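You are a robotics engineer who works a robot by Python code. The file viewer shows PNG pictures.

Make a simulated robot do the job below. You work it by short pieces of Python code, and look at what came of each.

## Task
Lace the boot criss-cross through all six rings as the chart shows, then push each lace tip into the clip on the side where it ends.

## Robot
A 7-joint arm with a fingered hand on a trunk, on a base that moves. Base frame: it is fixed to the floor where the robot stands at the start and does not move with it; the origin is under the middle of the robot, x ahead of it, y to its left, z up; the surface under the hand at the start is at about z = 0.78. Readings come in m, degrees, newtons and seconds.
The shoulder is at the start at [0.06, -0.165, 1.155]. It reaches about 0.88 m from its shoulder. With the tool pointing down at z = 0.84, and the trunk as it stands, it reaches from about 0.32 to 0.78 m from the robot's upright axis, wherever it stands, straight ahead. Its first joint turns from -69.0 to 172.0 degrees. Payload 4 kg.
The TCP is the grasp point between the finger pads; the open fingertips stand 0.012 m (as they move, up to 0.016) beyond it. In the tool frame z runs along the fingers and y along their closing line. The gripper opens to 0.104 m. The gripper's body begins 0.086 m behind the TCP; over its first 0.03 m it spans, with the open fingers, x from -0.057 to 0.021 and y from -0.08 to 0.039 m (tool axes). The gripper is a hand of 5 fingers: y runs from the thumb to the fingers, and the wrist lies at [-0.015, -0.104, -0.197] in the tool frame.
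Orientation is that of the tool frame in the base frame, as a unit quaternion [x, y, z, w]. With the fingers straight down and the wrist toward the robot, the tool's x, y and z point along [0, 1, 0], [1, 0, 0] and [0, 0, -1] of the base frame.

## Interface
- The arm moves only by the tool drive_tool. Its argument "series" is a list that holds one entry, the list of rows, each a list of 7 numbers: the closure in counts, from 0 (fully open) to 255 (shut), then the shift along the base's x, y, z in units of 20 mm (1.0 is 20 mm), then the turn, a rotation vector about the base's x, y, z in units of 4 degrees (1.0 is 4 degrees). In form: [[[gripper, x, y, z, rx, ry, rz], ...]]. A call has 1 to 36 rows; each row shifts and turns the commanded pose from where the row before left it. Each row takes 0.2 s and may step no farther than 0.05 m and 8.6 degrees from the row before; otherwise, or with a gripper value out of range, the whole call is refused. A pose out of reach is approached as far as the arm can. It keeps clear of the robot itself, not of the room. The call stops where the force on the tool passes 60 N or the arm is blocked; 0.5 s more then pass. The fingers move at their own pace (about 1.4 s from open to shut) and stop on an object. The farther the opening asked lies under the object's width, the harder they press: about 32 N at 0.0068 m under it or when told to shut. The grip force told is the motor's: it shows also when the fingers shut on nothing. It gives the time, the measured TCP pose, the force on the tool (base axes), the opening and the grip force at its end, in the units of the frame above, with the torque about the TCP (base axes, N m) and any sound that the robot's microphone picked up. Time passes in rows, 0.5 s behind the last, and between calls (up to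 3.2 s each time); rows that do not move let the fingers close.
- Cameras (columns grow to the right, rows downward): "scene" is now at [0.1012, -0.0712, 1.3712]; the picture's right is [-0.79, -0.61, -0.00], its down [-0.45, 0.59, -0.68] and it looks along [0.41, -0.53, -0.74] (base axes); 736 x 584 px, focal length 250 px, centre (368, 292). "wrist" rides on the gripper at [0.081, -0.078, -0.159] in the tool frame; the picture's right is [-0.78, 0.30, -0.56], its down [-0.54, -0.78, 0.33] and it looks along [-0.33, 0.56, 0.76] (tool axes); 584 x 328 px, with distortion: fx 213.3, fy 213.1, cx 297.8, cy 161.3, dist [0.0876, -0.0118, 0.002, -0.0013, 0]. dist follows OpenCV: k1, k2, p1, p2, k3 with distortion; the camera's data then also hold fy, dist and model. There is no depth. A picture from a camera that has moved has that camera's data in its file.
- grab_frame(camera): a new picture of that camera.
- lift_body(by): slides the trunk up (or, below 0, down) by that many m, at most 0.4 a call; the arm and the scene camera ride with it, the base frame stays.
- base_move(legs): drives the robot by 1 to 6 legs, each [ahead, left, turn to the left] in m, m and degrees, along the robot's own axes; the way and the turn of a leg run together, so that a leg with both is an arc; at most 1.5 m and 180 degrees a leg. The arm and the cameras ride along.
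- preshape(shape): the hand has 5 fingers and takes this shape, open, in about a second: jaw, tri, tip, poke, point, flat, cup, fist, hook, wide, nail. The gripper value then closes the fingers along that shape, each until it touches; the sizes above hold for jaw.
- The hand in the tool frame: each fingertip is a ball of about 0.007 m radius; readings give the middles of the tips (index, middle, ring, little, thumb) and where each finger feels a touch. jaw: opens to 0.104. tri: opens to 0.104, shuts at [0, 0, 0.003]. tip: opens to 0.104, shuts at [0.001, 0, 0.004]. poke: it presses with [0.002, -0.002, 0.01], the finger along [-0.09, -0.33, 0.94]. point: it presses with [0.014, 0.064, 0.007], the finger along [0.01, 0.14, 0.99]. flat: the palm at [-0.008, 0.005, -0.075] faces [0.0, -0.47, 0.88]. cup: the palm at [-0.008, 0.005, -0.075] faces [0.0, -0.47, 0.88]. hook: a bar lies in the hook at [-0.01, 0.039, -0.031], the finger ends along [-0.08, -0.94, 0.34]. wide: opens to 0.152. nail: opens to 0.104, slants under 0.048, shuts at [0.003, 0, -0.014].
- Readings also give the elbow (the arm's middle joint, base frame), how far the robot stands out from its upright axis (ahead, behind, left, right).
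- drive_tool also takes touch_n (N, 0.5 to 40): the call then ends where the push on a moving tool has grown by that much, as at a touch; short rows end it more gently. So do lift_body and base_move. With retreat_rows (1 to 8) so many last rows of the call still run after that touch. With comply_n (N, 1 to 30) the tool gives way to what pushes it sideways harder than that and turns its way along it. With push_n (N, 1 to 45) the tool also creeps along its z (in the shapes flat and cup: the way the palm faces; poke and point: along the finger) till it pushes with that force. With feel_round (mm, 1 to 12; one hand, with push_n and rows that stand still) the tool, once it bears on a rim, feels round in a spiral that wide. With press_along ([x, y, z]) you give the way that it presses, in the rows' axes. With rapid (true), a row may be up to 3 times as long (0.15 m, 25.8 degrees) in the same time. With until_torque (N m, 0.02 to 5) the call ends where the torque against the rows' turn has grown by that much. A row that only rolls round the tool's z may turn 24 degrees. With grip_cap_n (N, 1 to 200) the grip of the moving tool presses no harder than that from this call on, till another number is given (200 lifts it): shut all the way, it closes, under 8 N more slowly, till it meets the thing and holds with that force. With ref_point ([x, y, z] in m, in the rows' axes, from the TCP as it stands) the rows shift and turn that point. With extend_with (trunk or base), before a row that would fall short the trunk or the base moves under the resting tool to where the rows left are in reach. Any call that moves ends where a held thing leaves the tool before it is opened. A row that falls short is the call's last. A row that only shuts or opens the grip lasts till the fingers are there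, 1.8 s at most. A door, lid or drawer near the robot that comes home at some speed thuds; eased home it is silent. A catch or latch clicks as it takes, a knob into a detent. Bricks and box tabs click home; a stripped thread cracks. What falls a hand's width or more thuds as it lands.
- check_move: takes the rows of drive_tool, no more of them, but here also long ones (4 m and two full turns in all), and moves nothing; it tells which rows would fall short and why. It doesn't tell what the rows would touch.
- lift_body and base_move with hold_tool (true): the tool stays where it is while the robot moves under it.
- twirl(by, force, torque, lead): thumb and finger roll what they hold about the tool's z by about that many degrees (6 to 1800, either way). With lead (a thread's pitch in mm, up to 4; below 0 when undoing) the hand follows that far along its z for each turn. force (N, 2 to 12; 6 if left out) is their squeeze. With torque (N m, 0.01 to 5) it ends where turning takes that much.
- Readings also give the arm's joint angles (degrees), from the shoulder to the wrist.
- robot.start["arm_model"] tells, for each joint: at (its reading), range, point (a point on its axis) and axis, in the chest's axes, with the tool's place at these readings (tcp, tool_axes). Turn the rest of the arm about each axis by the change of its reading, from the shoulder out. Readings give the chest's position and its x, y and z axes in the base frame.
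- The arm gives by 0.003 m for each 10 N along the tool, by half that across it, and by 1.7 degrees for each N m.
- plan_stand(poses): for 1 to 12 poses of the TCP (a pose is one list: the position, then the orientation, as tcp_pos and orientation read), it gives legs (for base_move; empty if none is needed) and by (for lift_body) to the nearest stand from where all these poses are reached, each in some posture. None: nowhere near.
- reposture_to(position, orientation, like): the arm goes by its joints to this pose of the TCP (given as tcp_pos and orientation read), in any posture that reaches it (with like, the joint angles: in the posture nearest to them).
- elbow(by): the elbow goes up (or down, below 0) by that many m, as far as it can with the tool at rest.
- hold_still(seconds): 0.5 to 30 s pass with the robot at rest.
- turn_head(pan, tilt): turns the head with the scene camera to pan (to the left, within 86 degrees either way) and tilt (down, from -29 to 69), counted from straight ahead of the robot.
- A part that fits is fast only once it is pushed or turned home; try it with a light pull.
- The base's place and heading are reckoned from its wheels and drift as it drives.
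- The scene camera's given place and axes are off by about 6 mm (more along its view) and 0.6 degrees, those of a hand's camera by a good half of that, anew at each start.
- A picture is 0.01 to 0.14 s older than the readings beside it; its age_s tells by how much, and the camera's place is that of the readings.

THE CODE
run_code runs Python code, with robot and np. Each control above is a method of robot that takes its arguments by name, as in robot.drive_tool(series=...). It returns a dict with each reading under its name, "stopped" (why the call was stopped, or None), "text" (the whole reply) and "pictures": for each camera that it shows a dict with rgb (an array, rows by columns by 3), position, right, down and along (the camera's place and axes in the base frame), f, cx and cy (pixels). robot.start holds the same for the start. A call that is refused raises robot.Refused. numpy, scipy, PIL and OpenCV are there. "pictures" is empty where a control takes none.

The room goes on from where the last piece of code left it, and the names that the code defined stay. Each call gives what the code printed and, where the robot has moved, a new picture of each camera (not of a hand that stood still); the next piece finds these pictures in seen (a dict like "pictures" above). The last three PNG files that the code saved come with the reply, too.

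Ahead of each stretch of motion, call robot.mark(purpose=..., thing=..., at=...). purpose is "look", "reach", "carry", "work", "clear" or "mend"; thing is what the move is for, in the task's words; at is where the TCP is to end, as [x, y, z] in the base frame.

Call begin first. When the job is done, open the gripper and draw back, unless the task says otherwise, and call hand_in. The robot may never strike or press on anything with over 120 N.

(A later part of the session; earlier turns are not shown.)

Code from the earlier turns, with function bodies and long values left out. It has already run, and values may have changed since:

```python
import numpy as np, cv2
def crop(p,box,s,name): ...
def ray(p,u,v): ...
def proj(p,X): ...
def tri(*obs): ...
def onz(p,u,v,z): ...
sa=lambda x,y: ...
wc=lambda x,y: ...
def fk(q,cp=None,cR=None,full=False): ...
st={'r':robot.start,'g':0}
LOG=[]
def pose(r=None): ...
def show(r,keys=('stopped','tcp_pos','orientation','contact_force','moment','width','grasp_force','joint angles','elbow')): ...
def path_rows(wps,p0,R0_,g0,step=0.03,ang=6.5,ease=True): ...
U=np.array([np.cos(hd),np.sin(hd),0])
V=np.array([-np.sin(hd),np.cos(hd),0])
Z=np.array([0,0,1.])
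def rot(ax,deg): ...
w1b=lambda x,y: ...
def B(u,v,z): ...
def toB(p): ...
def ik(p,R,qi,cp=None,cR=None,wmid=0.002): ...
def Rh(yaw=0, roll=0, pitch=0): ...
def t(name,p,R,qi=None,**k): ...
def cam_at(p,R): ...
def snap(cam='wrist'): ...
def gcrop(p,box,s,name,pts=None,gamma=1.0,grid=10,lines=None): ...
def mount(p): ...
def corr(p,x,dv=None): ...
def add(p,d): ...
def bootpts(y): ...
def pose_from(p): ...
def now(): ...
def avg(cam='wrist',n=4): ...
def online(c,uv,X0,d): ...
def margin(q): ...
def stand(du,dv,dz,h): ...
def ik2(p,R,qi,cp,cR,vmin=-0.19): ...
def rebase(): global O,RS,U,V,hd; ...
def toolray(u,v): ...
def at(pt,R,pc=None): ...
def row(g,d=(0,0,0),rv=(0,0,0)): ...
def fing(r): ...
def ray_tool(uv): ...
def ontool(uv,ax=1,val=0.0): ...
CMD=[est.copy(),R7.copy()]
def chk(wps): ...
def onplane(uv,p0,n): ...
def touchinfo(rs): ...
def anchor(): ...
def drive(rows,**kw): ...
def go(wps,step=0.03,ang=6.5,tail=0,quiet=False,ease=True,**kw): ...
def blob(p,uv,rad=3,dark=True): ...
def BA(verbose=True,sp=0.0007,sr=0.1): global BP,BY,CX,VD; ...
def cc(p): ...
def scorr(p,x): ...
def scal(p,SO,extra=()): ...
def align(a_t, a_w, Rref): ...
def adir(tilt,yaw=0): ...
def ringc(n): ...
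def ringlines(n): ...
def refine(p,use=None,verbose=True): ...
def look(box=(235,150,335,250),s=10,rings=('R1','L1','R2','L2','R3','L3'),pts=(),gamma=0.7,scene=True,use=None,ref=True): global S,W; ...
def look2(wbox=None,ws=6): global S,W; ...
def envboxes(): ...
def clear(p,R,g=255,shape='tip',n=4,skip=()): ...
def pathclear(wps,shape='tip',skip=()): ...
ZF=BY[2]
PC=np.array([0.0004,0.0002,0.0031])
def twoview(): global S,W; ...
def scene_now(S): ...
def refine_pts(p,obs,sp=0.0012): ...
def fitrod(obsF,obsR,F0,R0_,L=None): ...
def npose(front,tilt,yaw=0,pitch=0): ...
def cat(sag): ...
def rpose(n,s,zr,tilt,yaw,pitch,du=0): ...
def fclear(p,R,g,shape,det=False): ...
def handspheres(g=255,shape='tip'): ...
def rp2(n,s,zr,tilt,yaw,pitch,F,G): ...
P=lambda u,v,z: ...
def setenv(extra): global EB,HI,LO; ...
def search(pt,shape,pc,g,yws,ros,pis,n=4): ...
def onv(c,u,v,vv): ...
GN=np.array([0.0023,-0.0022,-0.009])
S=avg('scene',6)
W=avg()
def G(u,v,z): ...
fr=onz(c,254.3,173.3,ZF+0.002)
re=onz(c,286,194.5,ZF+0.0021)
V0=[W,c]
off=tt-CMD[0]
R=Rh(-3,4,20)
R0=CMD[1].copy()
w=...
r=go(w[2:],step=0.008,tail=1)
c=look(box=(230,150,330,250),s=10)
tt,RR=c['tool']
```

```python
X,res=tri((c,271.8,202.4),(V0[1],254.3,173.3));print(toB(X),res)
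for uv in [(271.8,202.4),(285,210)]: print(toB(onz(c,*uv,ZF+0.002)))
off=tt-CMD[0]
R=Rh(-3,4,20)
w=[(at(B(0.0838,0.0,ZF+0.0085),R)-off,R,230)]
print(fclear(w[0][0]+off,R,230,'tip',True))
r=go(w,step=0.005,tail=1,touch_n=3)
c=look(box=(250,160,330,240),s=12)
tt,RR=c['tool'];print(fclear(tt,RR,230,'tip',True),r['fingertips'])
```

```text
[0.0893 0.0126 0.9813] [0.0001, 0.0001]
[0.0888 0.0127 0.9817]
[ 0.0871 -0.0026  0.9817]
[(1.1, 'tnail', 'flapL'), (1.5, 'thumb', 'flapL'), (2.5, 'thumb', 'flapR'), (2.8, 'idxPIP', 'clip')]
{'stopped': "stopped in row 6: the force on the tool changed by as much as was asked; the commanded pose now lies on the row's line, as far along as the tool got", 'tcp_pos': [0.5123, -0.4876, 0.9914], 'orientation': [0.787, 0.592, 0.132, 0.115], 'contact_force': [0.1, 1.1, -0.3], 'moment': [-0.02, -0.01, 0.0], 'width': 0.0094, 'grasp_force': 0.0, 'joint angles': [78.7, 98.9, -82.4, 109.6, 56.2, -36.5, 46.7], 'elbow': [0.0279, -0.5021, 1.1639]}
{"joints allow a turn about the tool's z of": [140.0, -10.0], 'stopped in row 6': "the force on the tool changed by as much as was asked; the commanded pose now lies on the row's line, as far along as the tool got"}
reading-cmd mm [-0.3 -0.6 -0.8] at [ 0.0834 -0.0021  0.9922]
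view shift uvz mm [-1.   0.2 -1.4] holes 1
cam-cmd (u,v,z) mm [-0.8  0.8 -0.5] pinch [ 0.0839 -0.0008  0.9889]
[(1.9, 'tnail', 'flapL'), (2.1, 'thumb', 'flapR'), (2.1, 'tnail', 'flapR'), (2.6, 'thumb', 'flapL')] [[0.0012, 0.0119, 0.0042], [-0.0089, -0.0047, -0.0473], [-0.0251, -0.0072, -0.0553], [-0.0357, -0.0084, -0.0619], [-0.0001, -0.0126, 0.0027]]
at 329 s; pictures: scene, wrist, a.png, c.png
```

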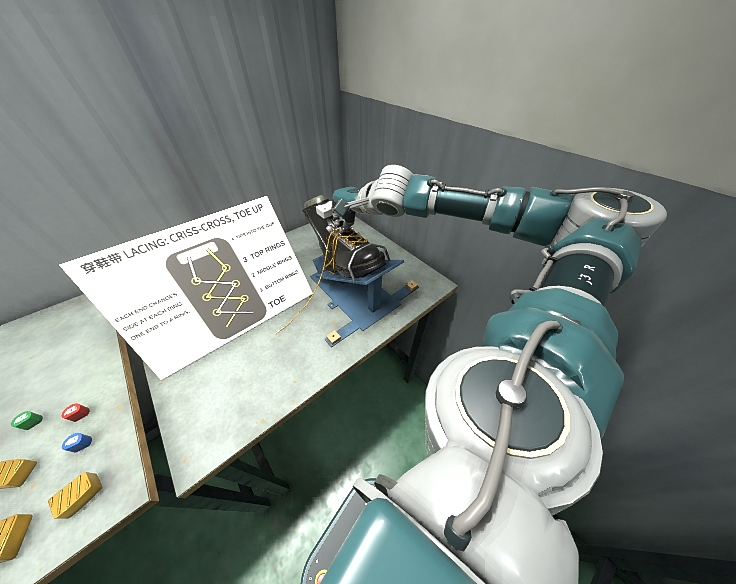

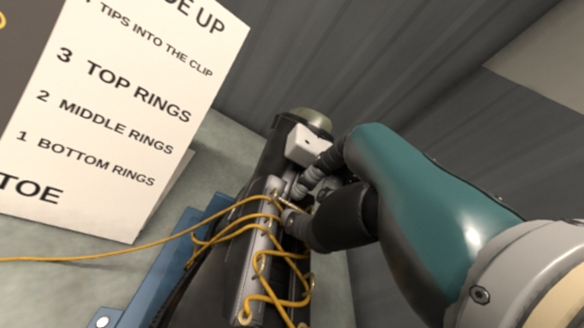

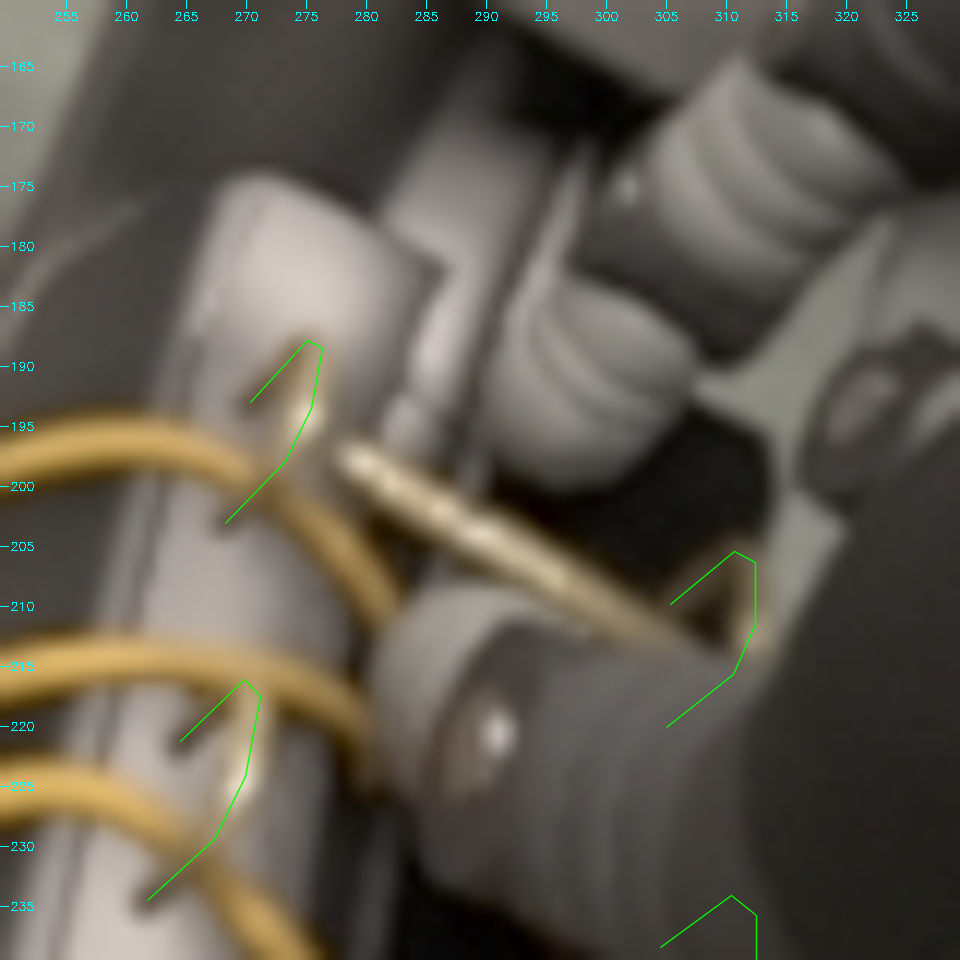

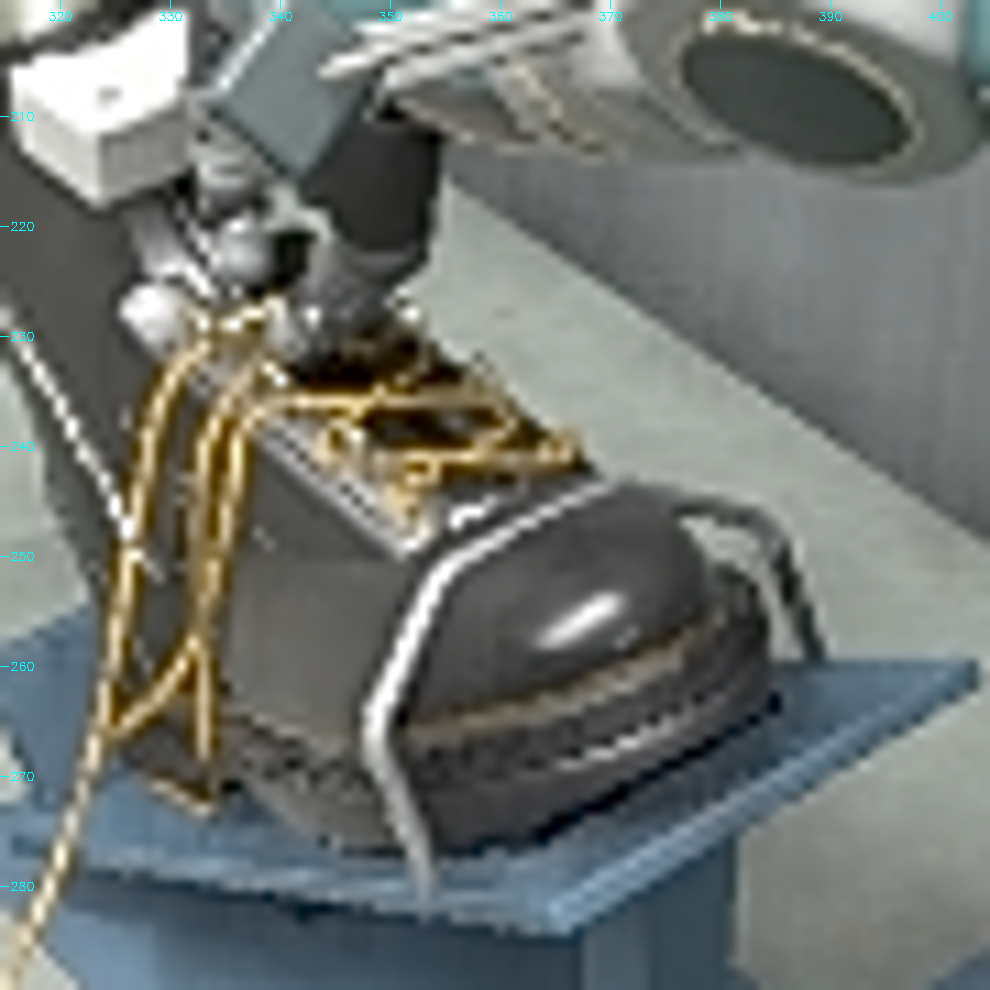

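```python
for uv in [(277.8,197.3),(290,204.3),(303,211.5)]: 
    X=onz(c,*uv,ZF+0.002);print(toB(X),RR.T@(X-tt))
off=tt-CMD[0]
R=CMD[1].copy()
tgt=B(0.0865,-0.0002,ZF+0.0018)
d=tgt-(tt+RR@PC);print(d@np.array([U,V,Z]).T)
print(fclear(tt+d,RR,230,'tip',True))
r=go([(CMD[0]+d,R,230)],step=0.002,tail=2,touch_n=4)
c=look(box=(250,160,330,240),s=12)
tt,RR=c['tool'];print(fclear(tt,RR,230,'tip',True),r['fingertips'],r.get('touch'),proj(c,tt+RR@PC))
```

```text
[0.0886 0.0126 0.9817] [0.0134 0.0013 0.0121]
[ 0.0873 -0.0009  0.9817] [-0.0001  0.001   0.011 ]
[ 0.0863 -0.0158  0.9817] [-0.0149  0.001   0.01  ]
[ 0.0026  0.0006 -0.0074]
[(-2.4, 'idxPIP', 'clip'), (-0.5, 'thumb2', 'flapL'), (0.1, 'thumb2', 'flapR'), (0.5, 'tnail', 'body')]
{'stopped': "stopped in row 4: the force on the tool changed by as much as was asked; the commanded pose now lies on the row's line, as far along as the tool got", 'tcp_pos': [0.5119, -0.4878, 0.9906], 'orientation': [0.787, 0.592, 0.132, 0.115], 'contact_force': [-0.5, 1.1, 0.9], 'moment': [0.01, 0.02, 0.02], 'width': 0.0124, 'grasp_force': 0.1, 'joint angles': [78.6, 98.8, -82.4, 109.5, 56.0, -36.3, 46.9], 'elbow': [0.0291, -0.5041, 1.1631]}
{'touch': [[0.003, 0.0131, 0.0115], None, None, None, None], "joints allow a turn about the tool's z of": [140.0, -10.0], 'stopped in row 4': "the force on the tool changed by as much as was asked; the commanded pose now lies on the row's line, as far along as the tool got"}
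reading-cmd mm [ 0.4 -0.7  0.1] at [ 0.0823 -0.0024  0.9905]
view shift uvz mm [-0.3  0.8  0.7] holes 1
cam-cmd (u,v,z) mm [-0.8  1.4  0.6] pinch [ 0.0828 -0.0004  0.9884]
[(1.6, 'tnail', 'flapL'), (2.0, 'thumb', 'flapL'), (2.1, 'thumb', 'flapR'), (2.5, 'tnail', 'flapR')] [[0.0005, 0.0108, 0.0039], [-0.0089, -0.0047, -0.0473], [-0.0251, -0.0072, -0.0553], [-0.0357, -0.0084, -0.0619], [0.0001, -0.0122, 0.0022]] [[0.003, 0.0131, 0.0115], None, None, None, None] [[293.9423 203.2583]]
at 331 s; pictures: scene, wrist, a.png, c.png
```

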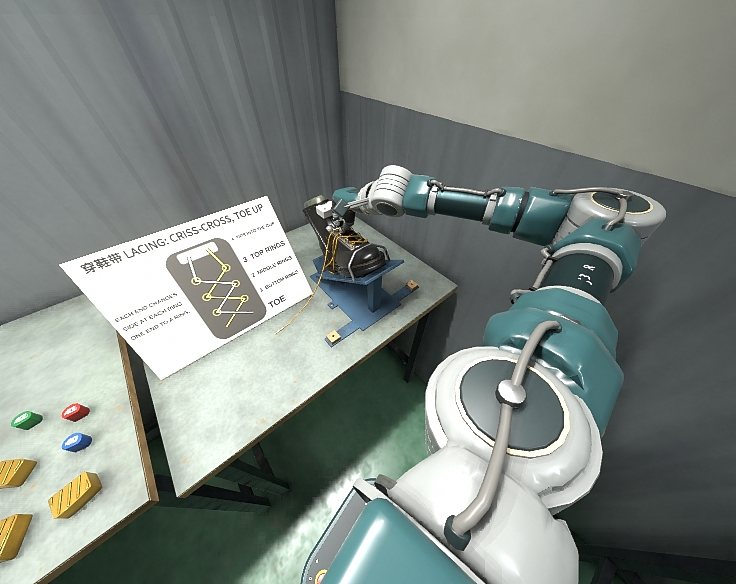

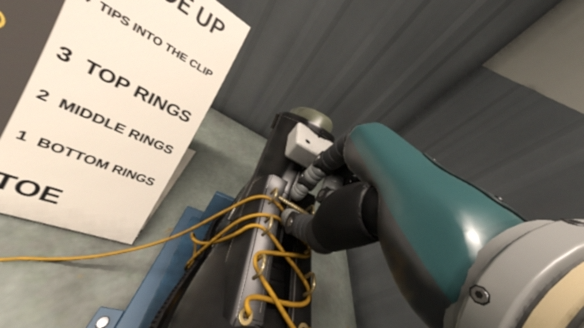

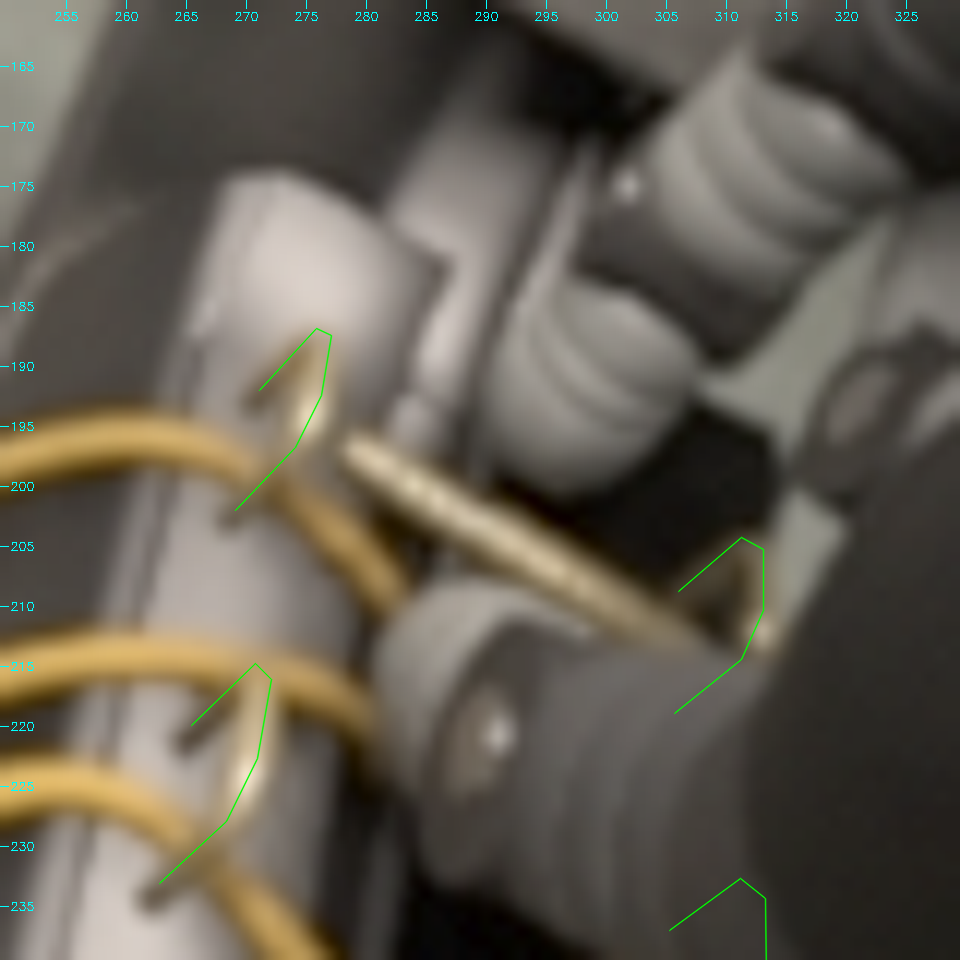

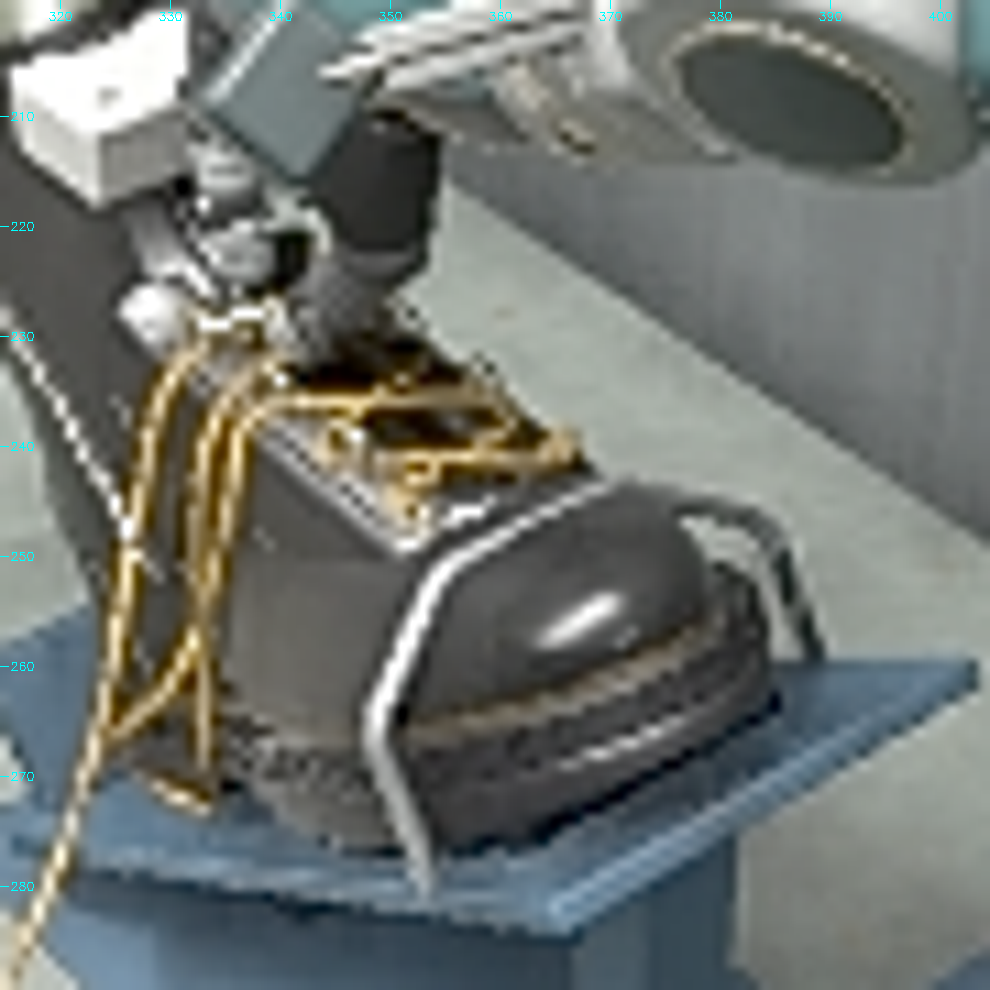

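```python
V1=[W,c]
gcrop(V0[0],(240,135,310,205),14,'a.png',gamma=0.8,grid=5)
gcrop(W,(265,155,320,210),18,'b.png',gamma=0.8,grid=5)
print(len(VD),[ (i,toB(v['position']).round(3).tolist()) for i,(v,d) in enumerate(VD)])
print(toB(V0[1]['position']),toB(c['position']))
print(toB(tt+RR@np.array([0.003, 0.0131, 0.0115])))
print(len(LOG))
for i,r_ in enumerate(LOG):
    if r_.get('pictures') and 'wrist' in r_['pictures']:
        p=r_['pictures']['wrist'];q=toB(p['position'])
        if i>len(LOG)-25: print(i,q.round(3))
```

```text
8 [(0, [-0.031, 0.124, 1.076]), (1, [-0.074, -0.001, 1.25]), (2, [-0.196, 0.114, 1.311]), (3, [-0.277, 0.114, 0.901]), (4, [-0.262, 0.101, 0.782]), (5, [-0.07, 0.048, 1.254]), (6, [-0.233, -0.112, 1.016]), (7, [-0.294, -0.128, 0.866])]
[-0.0121  0.0233  1.1309] [-0.0403  0.0776  1.1195]
[0.0979 0.0017 0.985 ]
154
at 331 s; pictures: a.png, b.png
```

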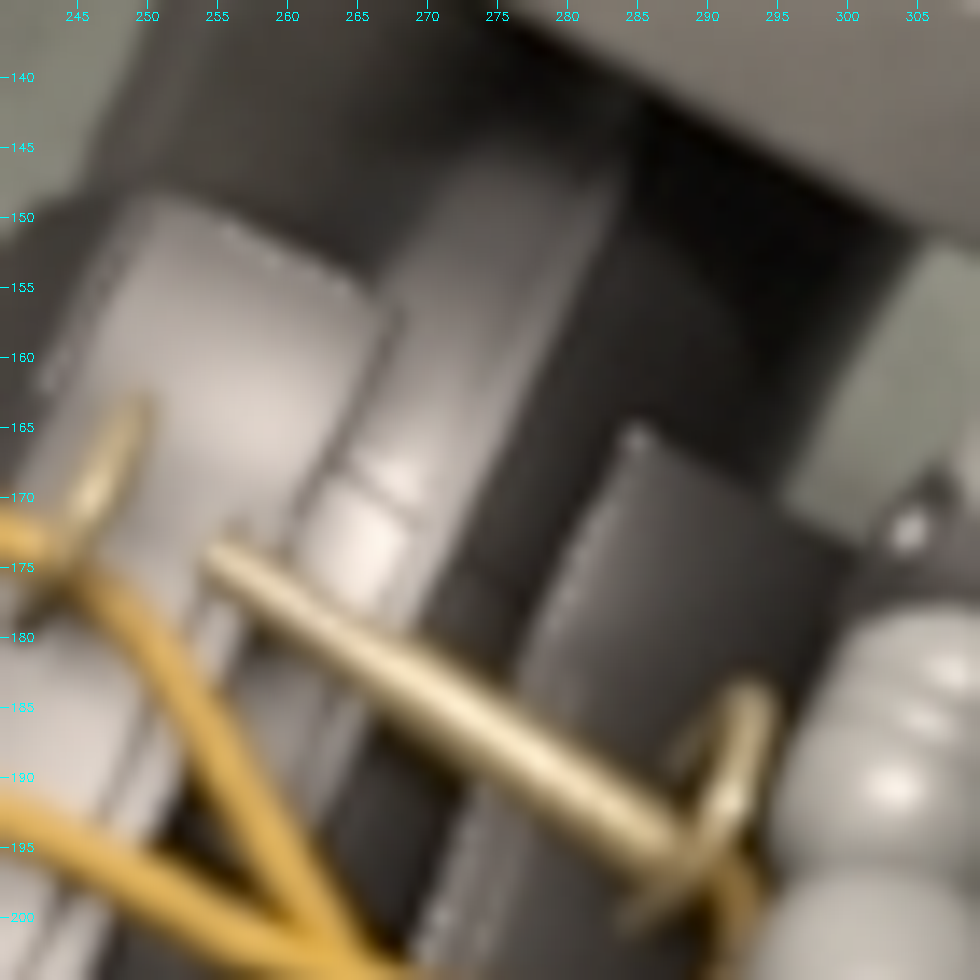

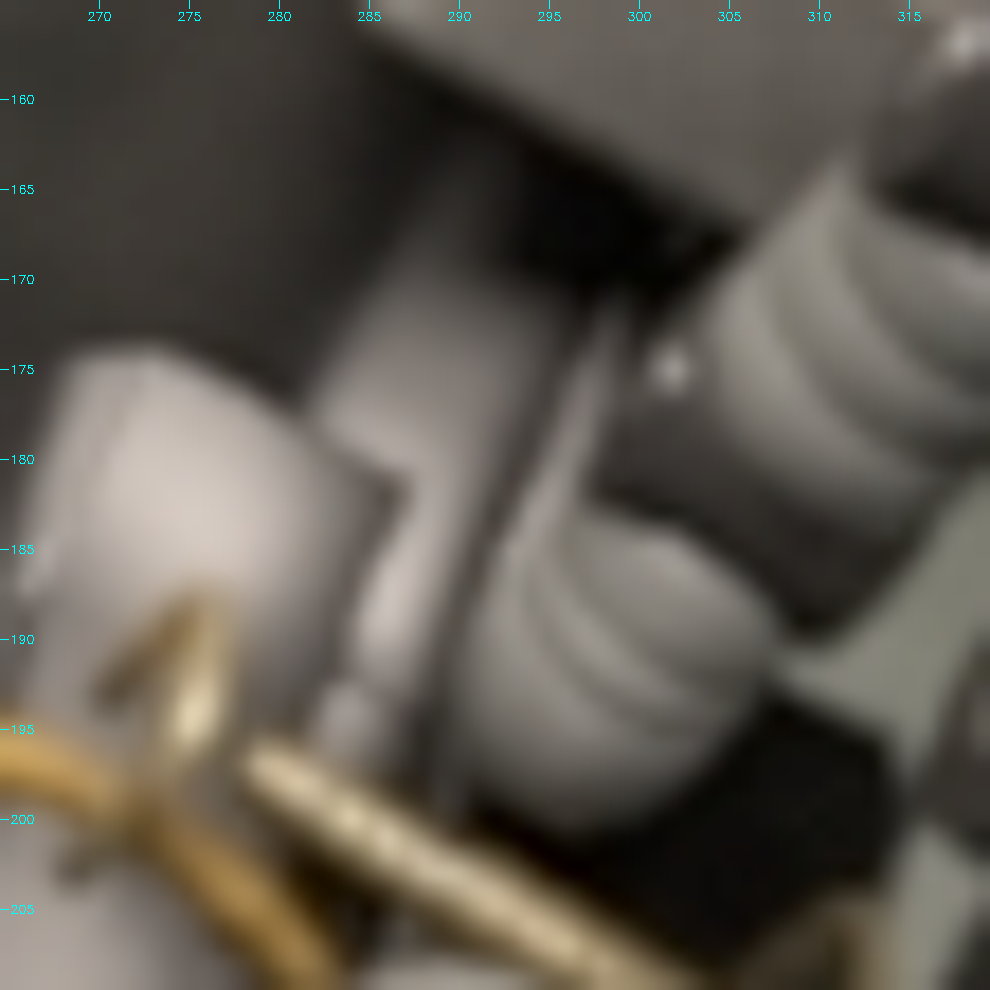

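```python
for uv in [(299,171),(296,178),(293,186),(290.5,193),(289,198),(287.5,206)]:
    print(uv,toB(onv(c,*uv,0.0)))
print(tri((V0[1],269.5,172),(c,287.5,194.3)),toB(tri((V0[1],269.5,172),(c,287.5,194.3))[0]))
for uv in [(284,147),(277,163),(271,176),(263,194)]:
    print(uv,toB(onv(V0[1],*uv,0.0)))
# side views from the start
for i in (0,3,6):
    v=VD[i][0];cv_=cc(v);uv=proj(cv_,B(0.09,0,0.985))[0];print(i,uv)
v=VD[0][0];cv_=cc(v);uv=proj(cv_,B(0.09,0,0.985))[0].astype(int)
gcrop(v,(uv[0]-50,uv[1]-50,uv[0]+50,uv[1]+50),10,'a.png',gamma=0.55,grid=10,pts=proj(cv_,np.array([B(0.0979,0.0017,0.985)])),lines=[proj(cv_,np.array([B(u,0,z) for u in (0.06,0.13)])) for z in (ZF-0.012,ZF)])
v=VD[6][0];cv_=cc(v);uv=proj(cv_,B(0.09,0,0.985))[0].astype(int)
gcrop(v,(uv[0]-30,uv[1]-30,uv[0]+30,uv[1]+30),16,'b.png',gamma=0.55,grid=10,pts=proj(cv_,np.array([B(0.0979,0.0017,0.985)])))
```

```text
(299, 171) [ 0.1206 -0.      0.9938]
(296, 178) [ 0.1143 -0.      0.989 ]
(293, 186) [0.1066 0.     0.9845]
(290.5, 193) [0.0999 0.     0.9809]
(289, 198) [ 0.0949 -0.      0.979 ]
(287.5, 206) [0.0861 0.     0.9778]
(array([ 0.5306, -0.4883,  0.9762]), [0.0, 0.0]) [0.1012 0.0006 0.9762]
(284, 147) [ 0.118 -0.     0.996]
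(277, 163) [0.1011 0.     0.9924]
(271, 176) [0.0893 0.     0.9884]
(263, 194) [ 0.0733 -0.      0.9847]
0 [250.8246 120.307 ]
3 [354.6926 407.5411]
6 [345.021   70.5791]
at 331 s; pictures: a.png, b.png
```

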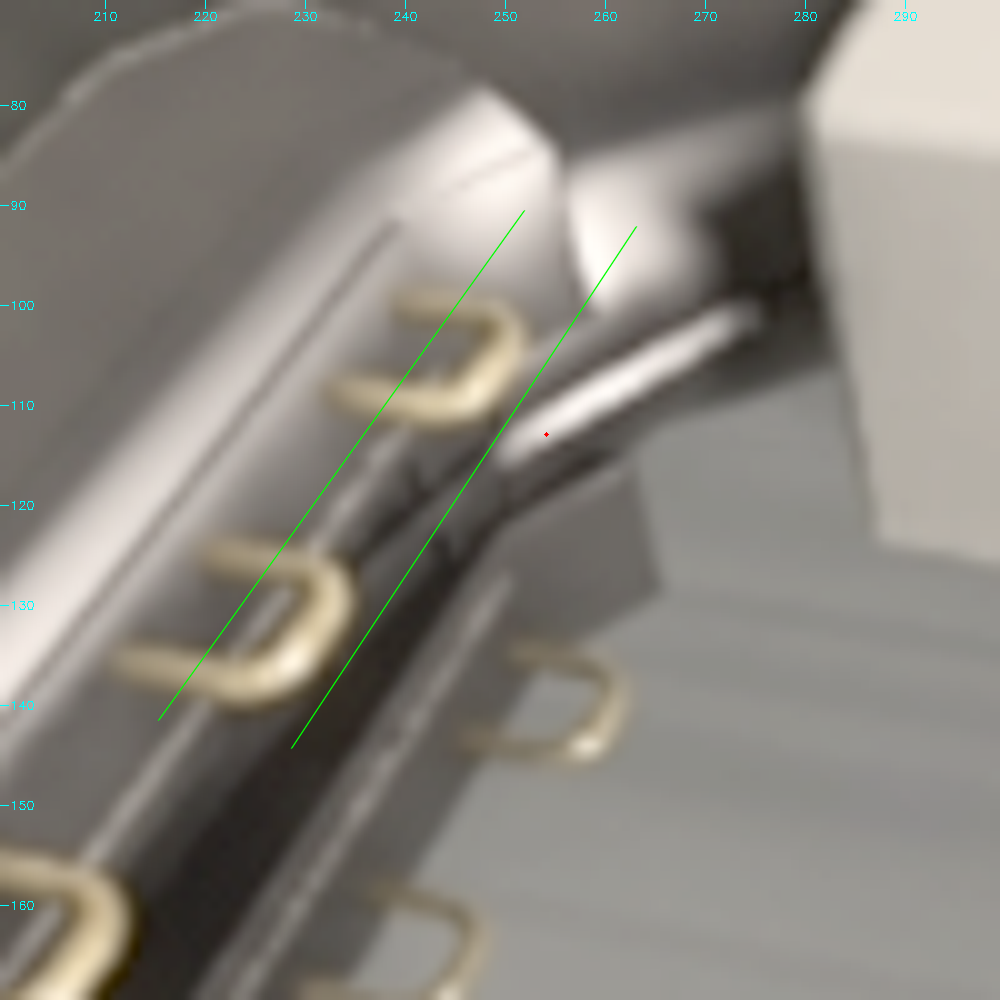

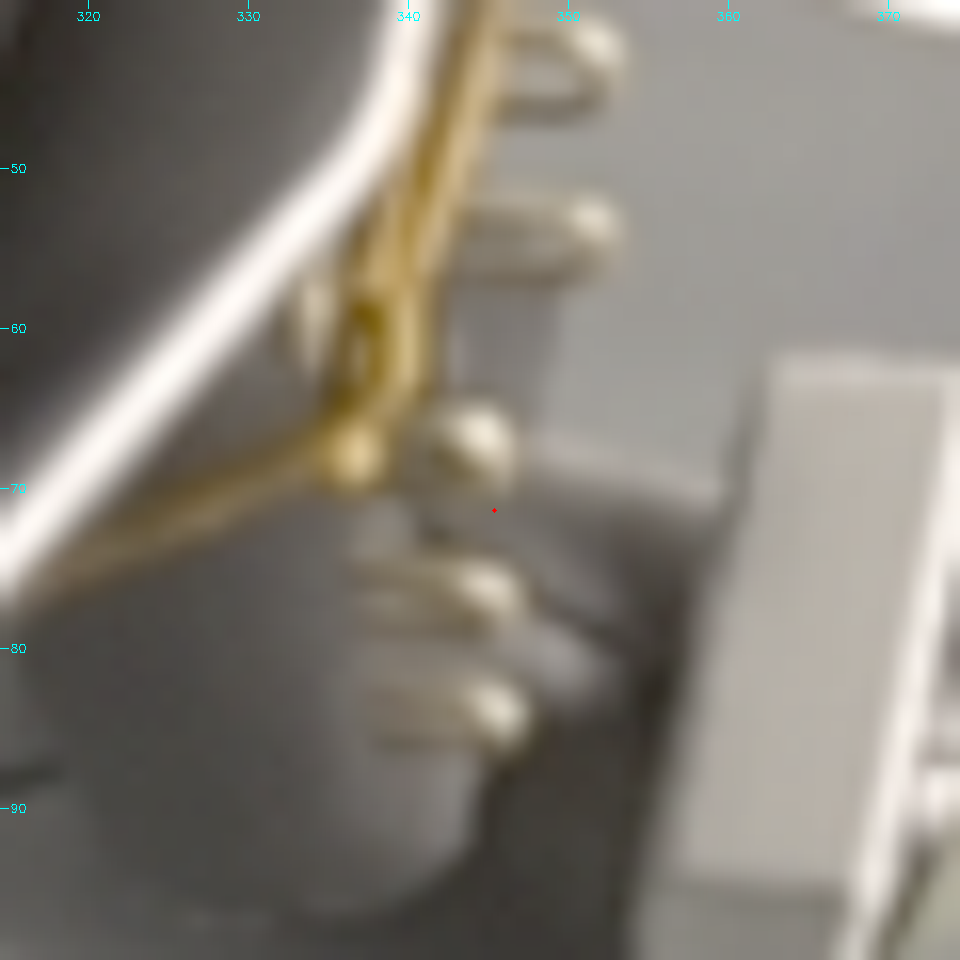

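```python
robot.mark(purpose='reach',thing='lace tip in the gap beyond the top right ring',at=list(map(float,at(B(0.078,0,ZF+0.003),CMD[1]))))
off=tt-CMD[0]
R=Rh(-1,3,22)
w=[(at(B(0.0815,0.0,0.9878),R)-off,R,242),(at(B(0.0792,0.0,0.9850),R)-off,R,242)]
r=go(w,step=0.001,tail=2,touch_n=4)
c=look(box=(250,160,330,240),s=12)
tt,RR=c['tool'];print(fclear(tt,RR,242,'tip',True),r['fingertips'],r.get('touch'),proj(c,tt+RR@PC))
if r.get('touch'): print([toB(tt+RR@np.array(q)) for q in r['touch'] if q])
```

```text
{'stopped': "stopped in row 9: the force on the tool changed by as much as was asked; the commanded pose now lies on the row's line, as far along as the tool got", 'tcp_pos': [0.5097, -0.4875, 0.989], 'orientation': [0.774, 0.603, 0.138, 0.134], 'contact_force': [2.9, 0.7, 3.4], 'moment': [0.05, 0.02, 0.03], 'width': 0.0066, 'grasp_force': 0.2, 'joint angles': [78.0, 100.3, -83.6, 110.7, 52.9, -32.6, 47.8], 'elbow': [0.0191, -0.5032, 1.1659]}
{'mean force': [0.99, 0.61, 3.62], 'touch': [None, None, None, None, [0.0041, -0.0122, 0.0118]], "joints allow a turn about the tool's z of": [140.0, -10.0], 'stopped in row 9': "the force on the tool changed by as much as was asked; the commanded pose now lies on the row's line, as far along as the tool got"}
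reading-cmd mm [-0.2 -1.4 -0.9] at [ 0.0806 -0.0018  0.9899]
view shift uvz mm [-1.9 -0.8 -1.6] holes 0
cam-cmd (u,v,z) mm [-2.   0.6 -0.7] pinch [ 0.0799 -0.0007  0.9865]
[(0.8, 'thumb', 'flapR'), (1.6, 'tnail', 'flapR'), (2.2, 'thumb', 'flapL'), (2.4, 'tnail', 'flapL')] [[0.0011, 0.0097, 0.0046], [-0.0089, -0.0047, -0.0473], [-0.0246, -0.0066, -0.056], [-0.0357, -0.0084, -0.0619], [0.0002, -0.01, 0.0034]] [None, None, None, None, [0.0041, -0.0122, 0.0118]] [[293.9423 203.2583]]
[array([0.0718, 0.0038, 0.974 ])]
at 333 s; pictures: scene, wrist, a.png, c.png
```

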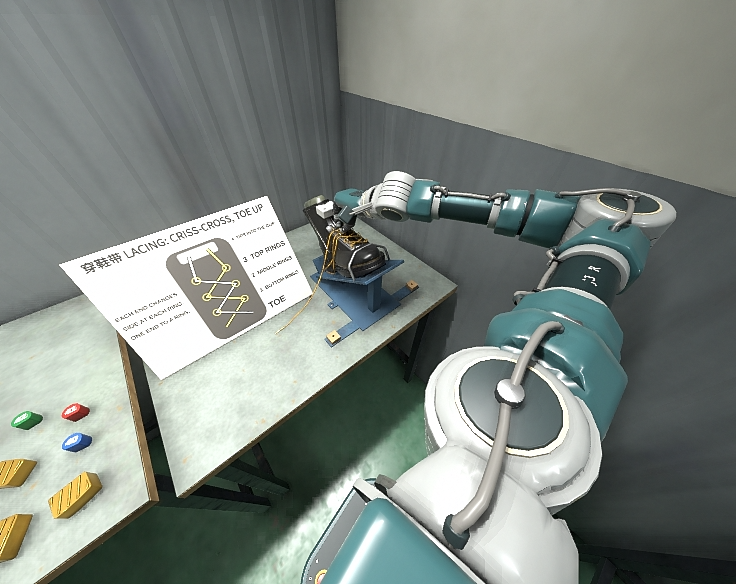

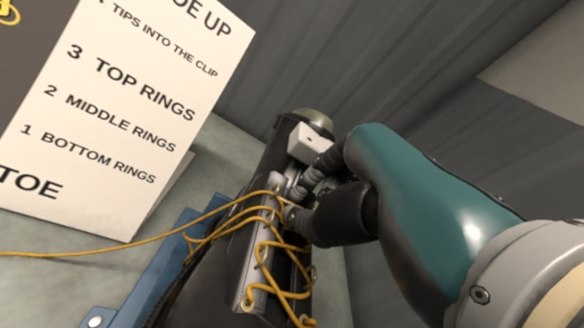

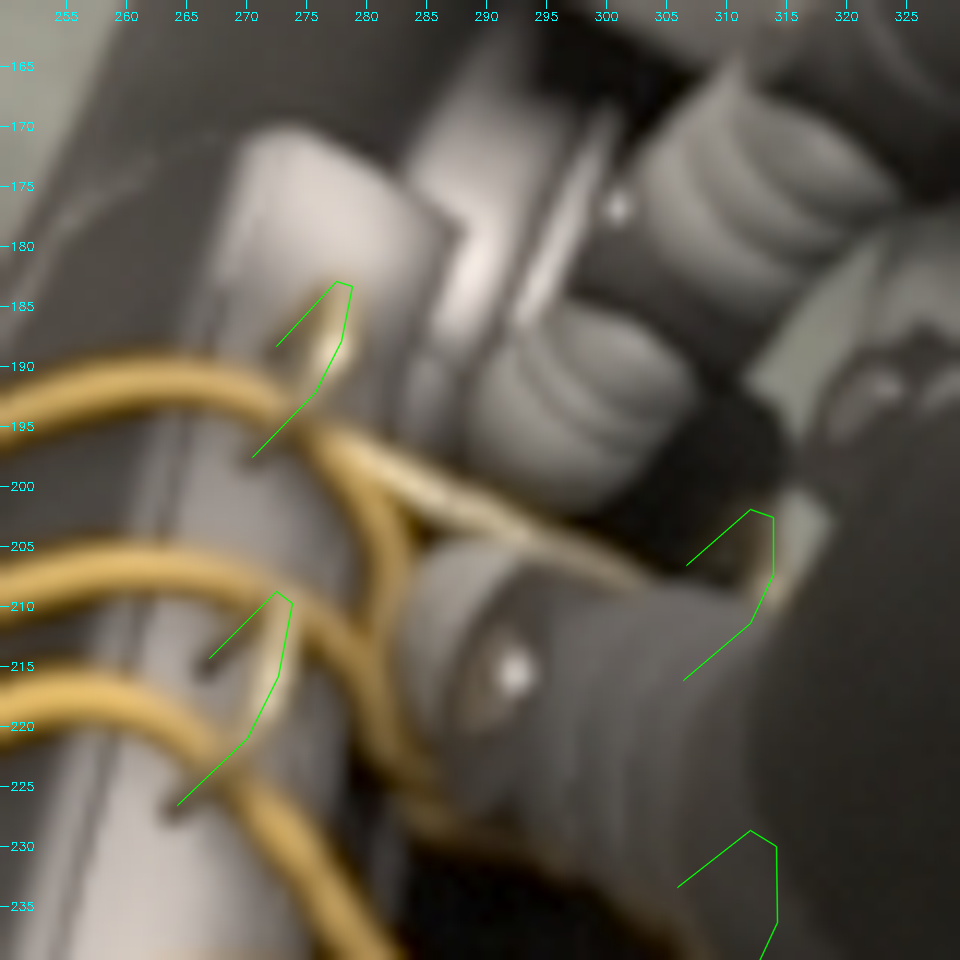

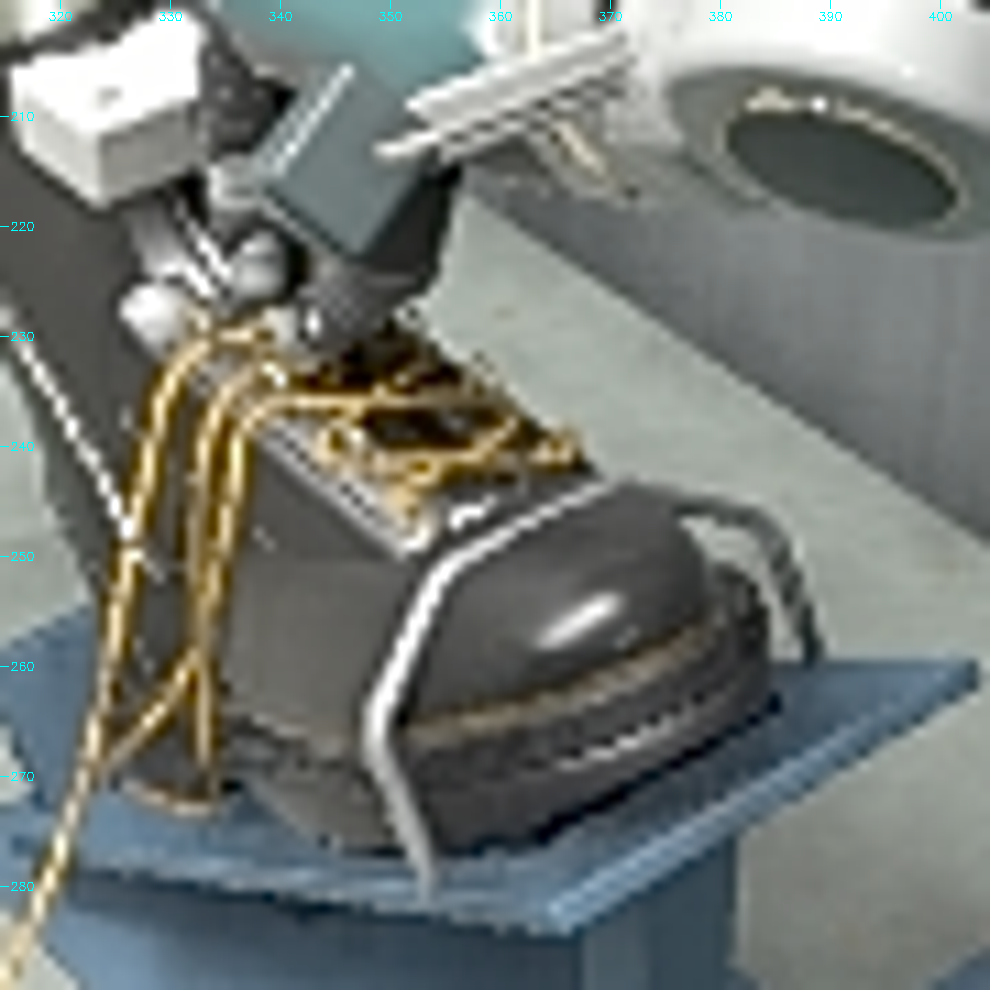

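```python
for uv in [(275.5,195.2),(283,199.5),(293,204),(302,208)]: 
    X=onz(c,*uv,ZF+0.002);print(toB(X),RR.T@(X-tt))
for uv in [(281,203),(281.5,210),(281,218),(285,226)]: print('A',toB(onz(c,*uv,ZF+0.002)))
gcrop(W,(265,180,320,235),18,'b.png',gamma=0.7,grid=5)
for u in (0.083,0.080,0.077):
  for pit in (20,23,26):
    for g in (240,255):
        R=Rh(0,0,pit);print(u,pit,g,fclear(at(B(u,0,ZF+0.0021),R,GN),R,g,'nail',True)[:3])
```

```text
[0.0831 0.0164 0.9817] [0.0173 0.0008 0.0095]
[0.0827 0.0083 0.9817] [0.0092 0.0006 0.009 ]
[ 0.0835 -0.0027  0.9817] [-0.0018  0.0018  0.0088]
[ 0.0844 -0.013   0.9817] [-0.0121  0.0029  0.0087]
A [0.0777 0.0098 0.9817]
A [0.0707 0.0082 0.9817]
A [0.0626 0.0076 0.9817]
A [0.057  0.0029 0.9817]
0.083 20 240 [(-5.3, 'idxPIP', 'clip'), (0.0, 'thIP', 'flapR'), (0.4, 'thIP', 'flapL')]
0.083 20 255 [(-4.0, 'idxPIP', 'clip'), (0.6, 'thIP', 'flapR'), (1.0, 'thIP', 'flapL')]
0.083 23 240 [(-3.2, 'idxPIP', 'clip'), (-1.3, 'thIP', 'flapR'), (-0.8, 'thIP', 'flapL')]
0.083 23 255 [(-2.0, 'idxPIP', 'clip'), (-0.7, 'thIP', 'flapR'), (-0.3, 'thIP', 'flapL')]
0.083 26 240 [(-2.3, 'thIP', 'flapR'), (-1.8, 'thIP', 'flapL'), (-1.1, 'idxPIP', 'clip')]
0.083 26 255 [(-1.8, 'thIP', 'flapR'), (-1.3, 'thIP', 'flapL'), (-0.1, 'th3', 'flapR')]
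0.08 20 240 [(-2.3, 'idxPIP', 'clip'), (0.0, 'thIP', 'flapR'), (0.4, 'thIP', 'flapL')]
0.08 20 255 [(-1.0, 'idxPIP', 'clip'), (0.6, 'thIP', 'flapR'), (1.0, 'thIP', 'flapL')]
0.08 23 240 [(-1.3, 'thIP', 'flapR'), (-0.8, 'thIP', 'flapL'), (-0.2, 'idxPIP', 'clip')]
0.08 23 255 [(-0.7, 'thIP', 'flapR'), (-0.3, 'thIP', 'flapL'), (0.7, 'th3', 'flapR')]
0.08 26 240 [(-2.3, 'thIP', 'flapR'), (-1.8, 'thIP', 'flapL'), (-0.6, 'th3', 'flapR')]
0.08 26 255 [(-1.8, 'thIP', 'flapR'), (-1.3, 'thIP', 'flapL'), (-0.1, 'th3', 'flapR')]
0.077 20 240 [(0.0, 'thIP', 'flapR'), (0.4, 'thIP', 'flapL'), (0.7, 'idxPIP', 'clip')]
0.077 20 255 [(0.6, 'thIP', 'flapR'), (1.0, 'thIP', 'flapL'), (1.5, 'thumb', 'flapL')]
0.077 23 240 [(-1.3, 'thIP', 'flapR'), (-0.8, 'thIP', 'flapL'), (0.2, 'th3', 'flapR')]
0.077 23 255 [(-0.7, 'thIP', 'flapR'), (-0.3, 'thIP', 'flapL'), (0.7, 'th3', 'flapR')]
0.077 26 240 [(-2.3, 'thIP', 'flapR'), (-1.8, 'thIP', 'flapL'), (-0.6, 'th3', 'flapR')]
0.077 26 255 [(-1.8, 'thIP', 'flapR'), (-1.3, 'thIP', 'flapL'), (-0.1, 'th3', 'flapR')]
at 333 s; pictures: b.png
```

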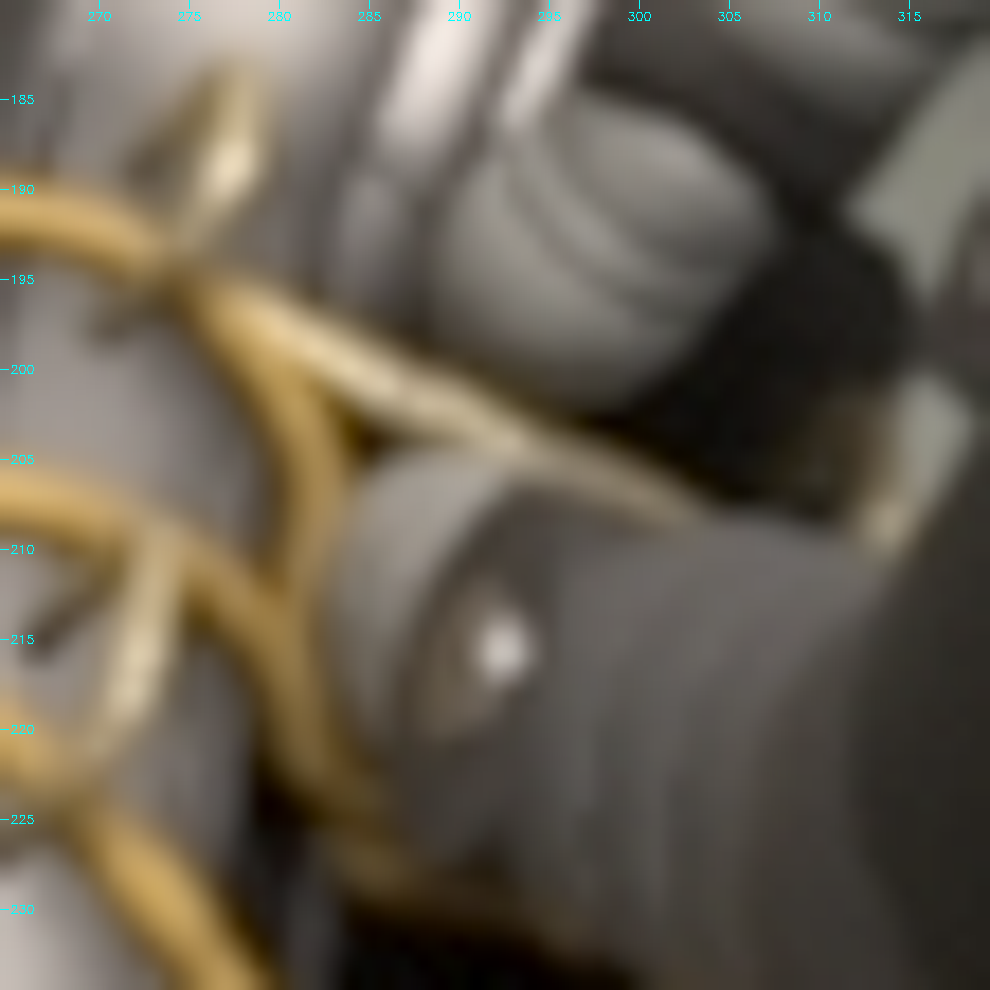

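```python
off=tt-CMD[0]
w=[(at(B(0.0785,0.0,0.9872),Rh(0,3,20))-off,Rh(0,3,20),242),(at(B(0.0735,0.0,0.9856),Rh(1,2,13))-off,Rh(1,2,13),242)]
for p_,R_,g_ in w: print(fclear(p_+off,R_,g_,'tip',True))
r=go(w,step=0.0015,ang=1.5,tail=2,touch_n=5)
c=look(box=(250,160,330,240),s=12)
tt,RR=c['tool'];print(fclear(tt,RR,242,'tip',True),r['fingertips'],r.get('touch'),proj(c,tt+RR@PC))
if r.get('touch'): print([toB(tt+RR@np.array(q)) for q in r['touch'] if q])
```

```text
[(1.7, 'thumb', 'flapR'), (1.8, 'tnail', 'flapL'), (2.1, 'thumb', 'flapL'), (2.2, 'tnail', 'flapR')]
[(1.3, 'thumb', 'flapR'), (1.8, 'tnail', 'flapR'), (2.1, 'inail', 'flapL'), (2.2, 'tnail', 'flapL')]
{'stopped': None, 'tcp_pos': [0.5022, -0.4834, 0.9888], 'orientation': [0.77, 0.628, 0.087, 0.078], 'contact_force': [-0.1, 0.3, 2.1], 'moment': [0.01, -0.03, 0.03], 'width': 0.0054, 'grasp_force': 0.1, 'joint angles': [77.4, 97.8, -78.5, 107.3, 68.7, -42.2, 32.3], 'elbow': [0.0338, -0.5052, 1.1652]}
{'mean force': [1.01, -0.8, 2.45], 'touch': [[-0.0005, 0.0038, 0.0054], None, None, None, None], "joints allow a turn about the tool's z of": [150.0, -180.0]}
reading-cmd mm [-2.   0.8 -0.4] at [ 0.0746 -0.0011  0.9892]
view shift uvz mm [-0.2  0.1 -0.7] holes 1
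cam-cmd (u,v,z) mm [-1.7  0.5 -1.9] pinch [ 0.0738 -0.      0.9844]
[(0.8, 'thumb', 'flapR'), (1.7, 'tnail', 'flapR'), (1.9, 'thumb', 'flapL'), (2.1, 'inail', 'flapL')] [[0.0017, 0.0081, 0.0039], [-0.0089, -0.0047, -0.0473], [-0.0246, -0.0066, -0.056], [-0.0357, -0.0084, -0.0619], [0.0, -0.011, 0.0028]] [[-0.0005, 0.0038, 0.0054], None, None, None, None] [[293.9423 203.2583]]
[array([ 0.0778, -0.0008,  0.983 ])]
at 336 s; pictures: scene, wrist, a.png, c.png
```

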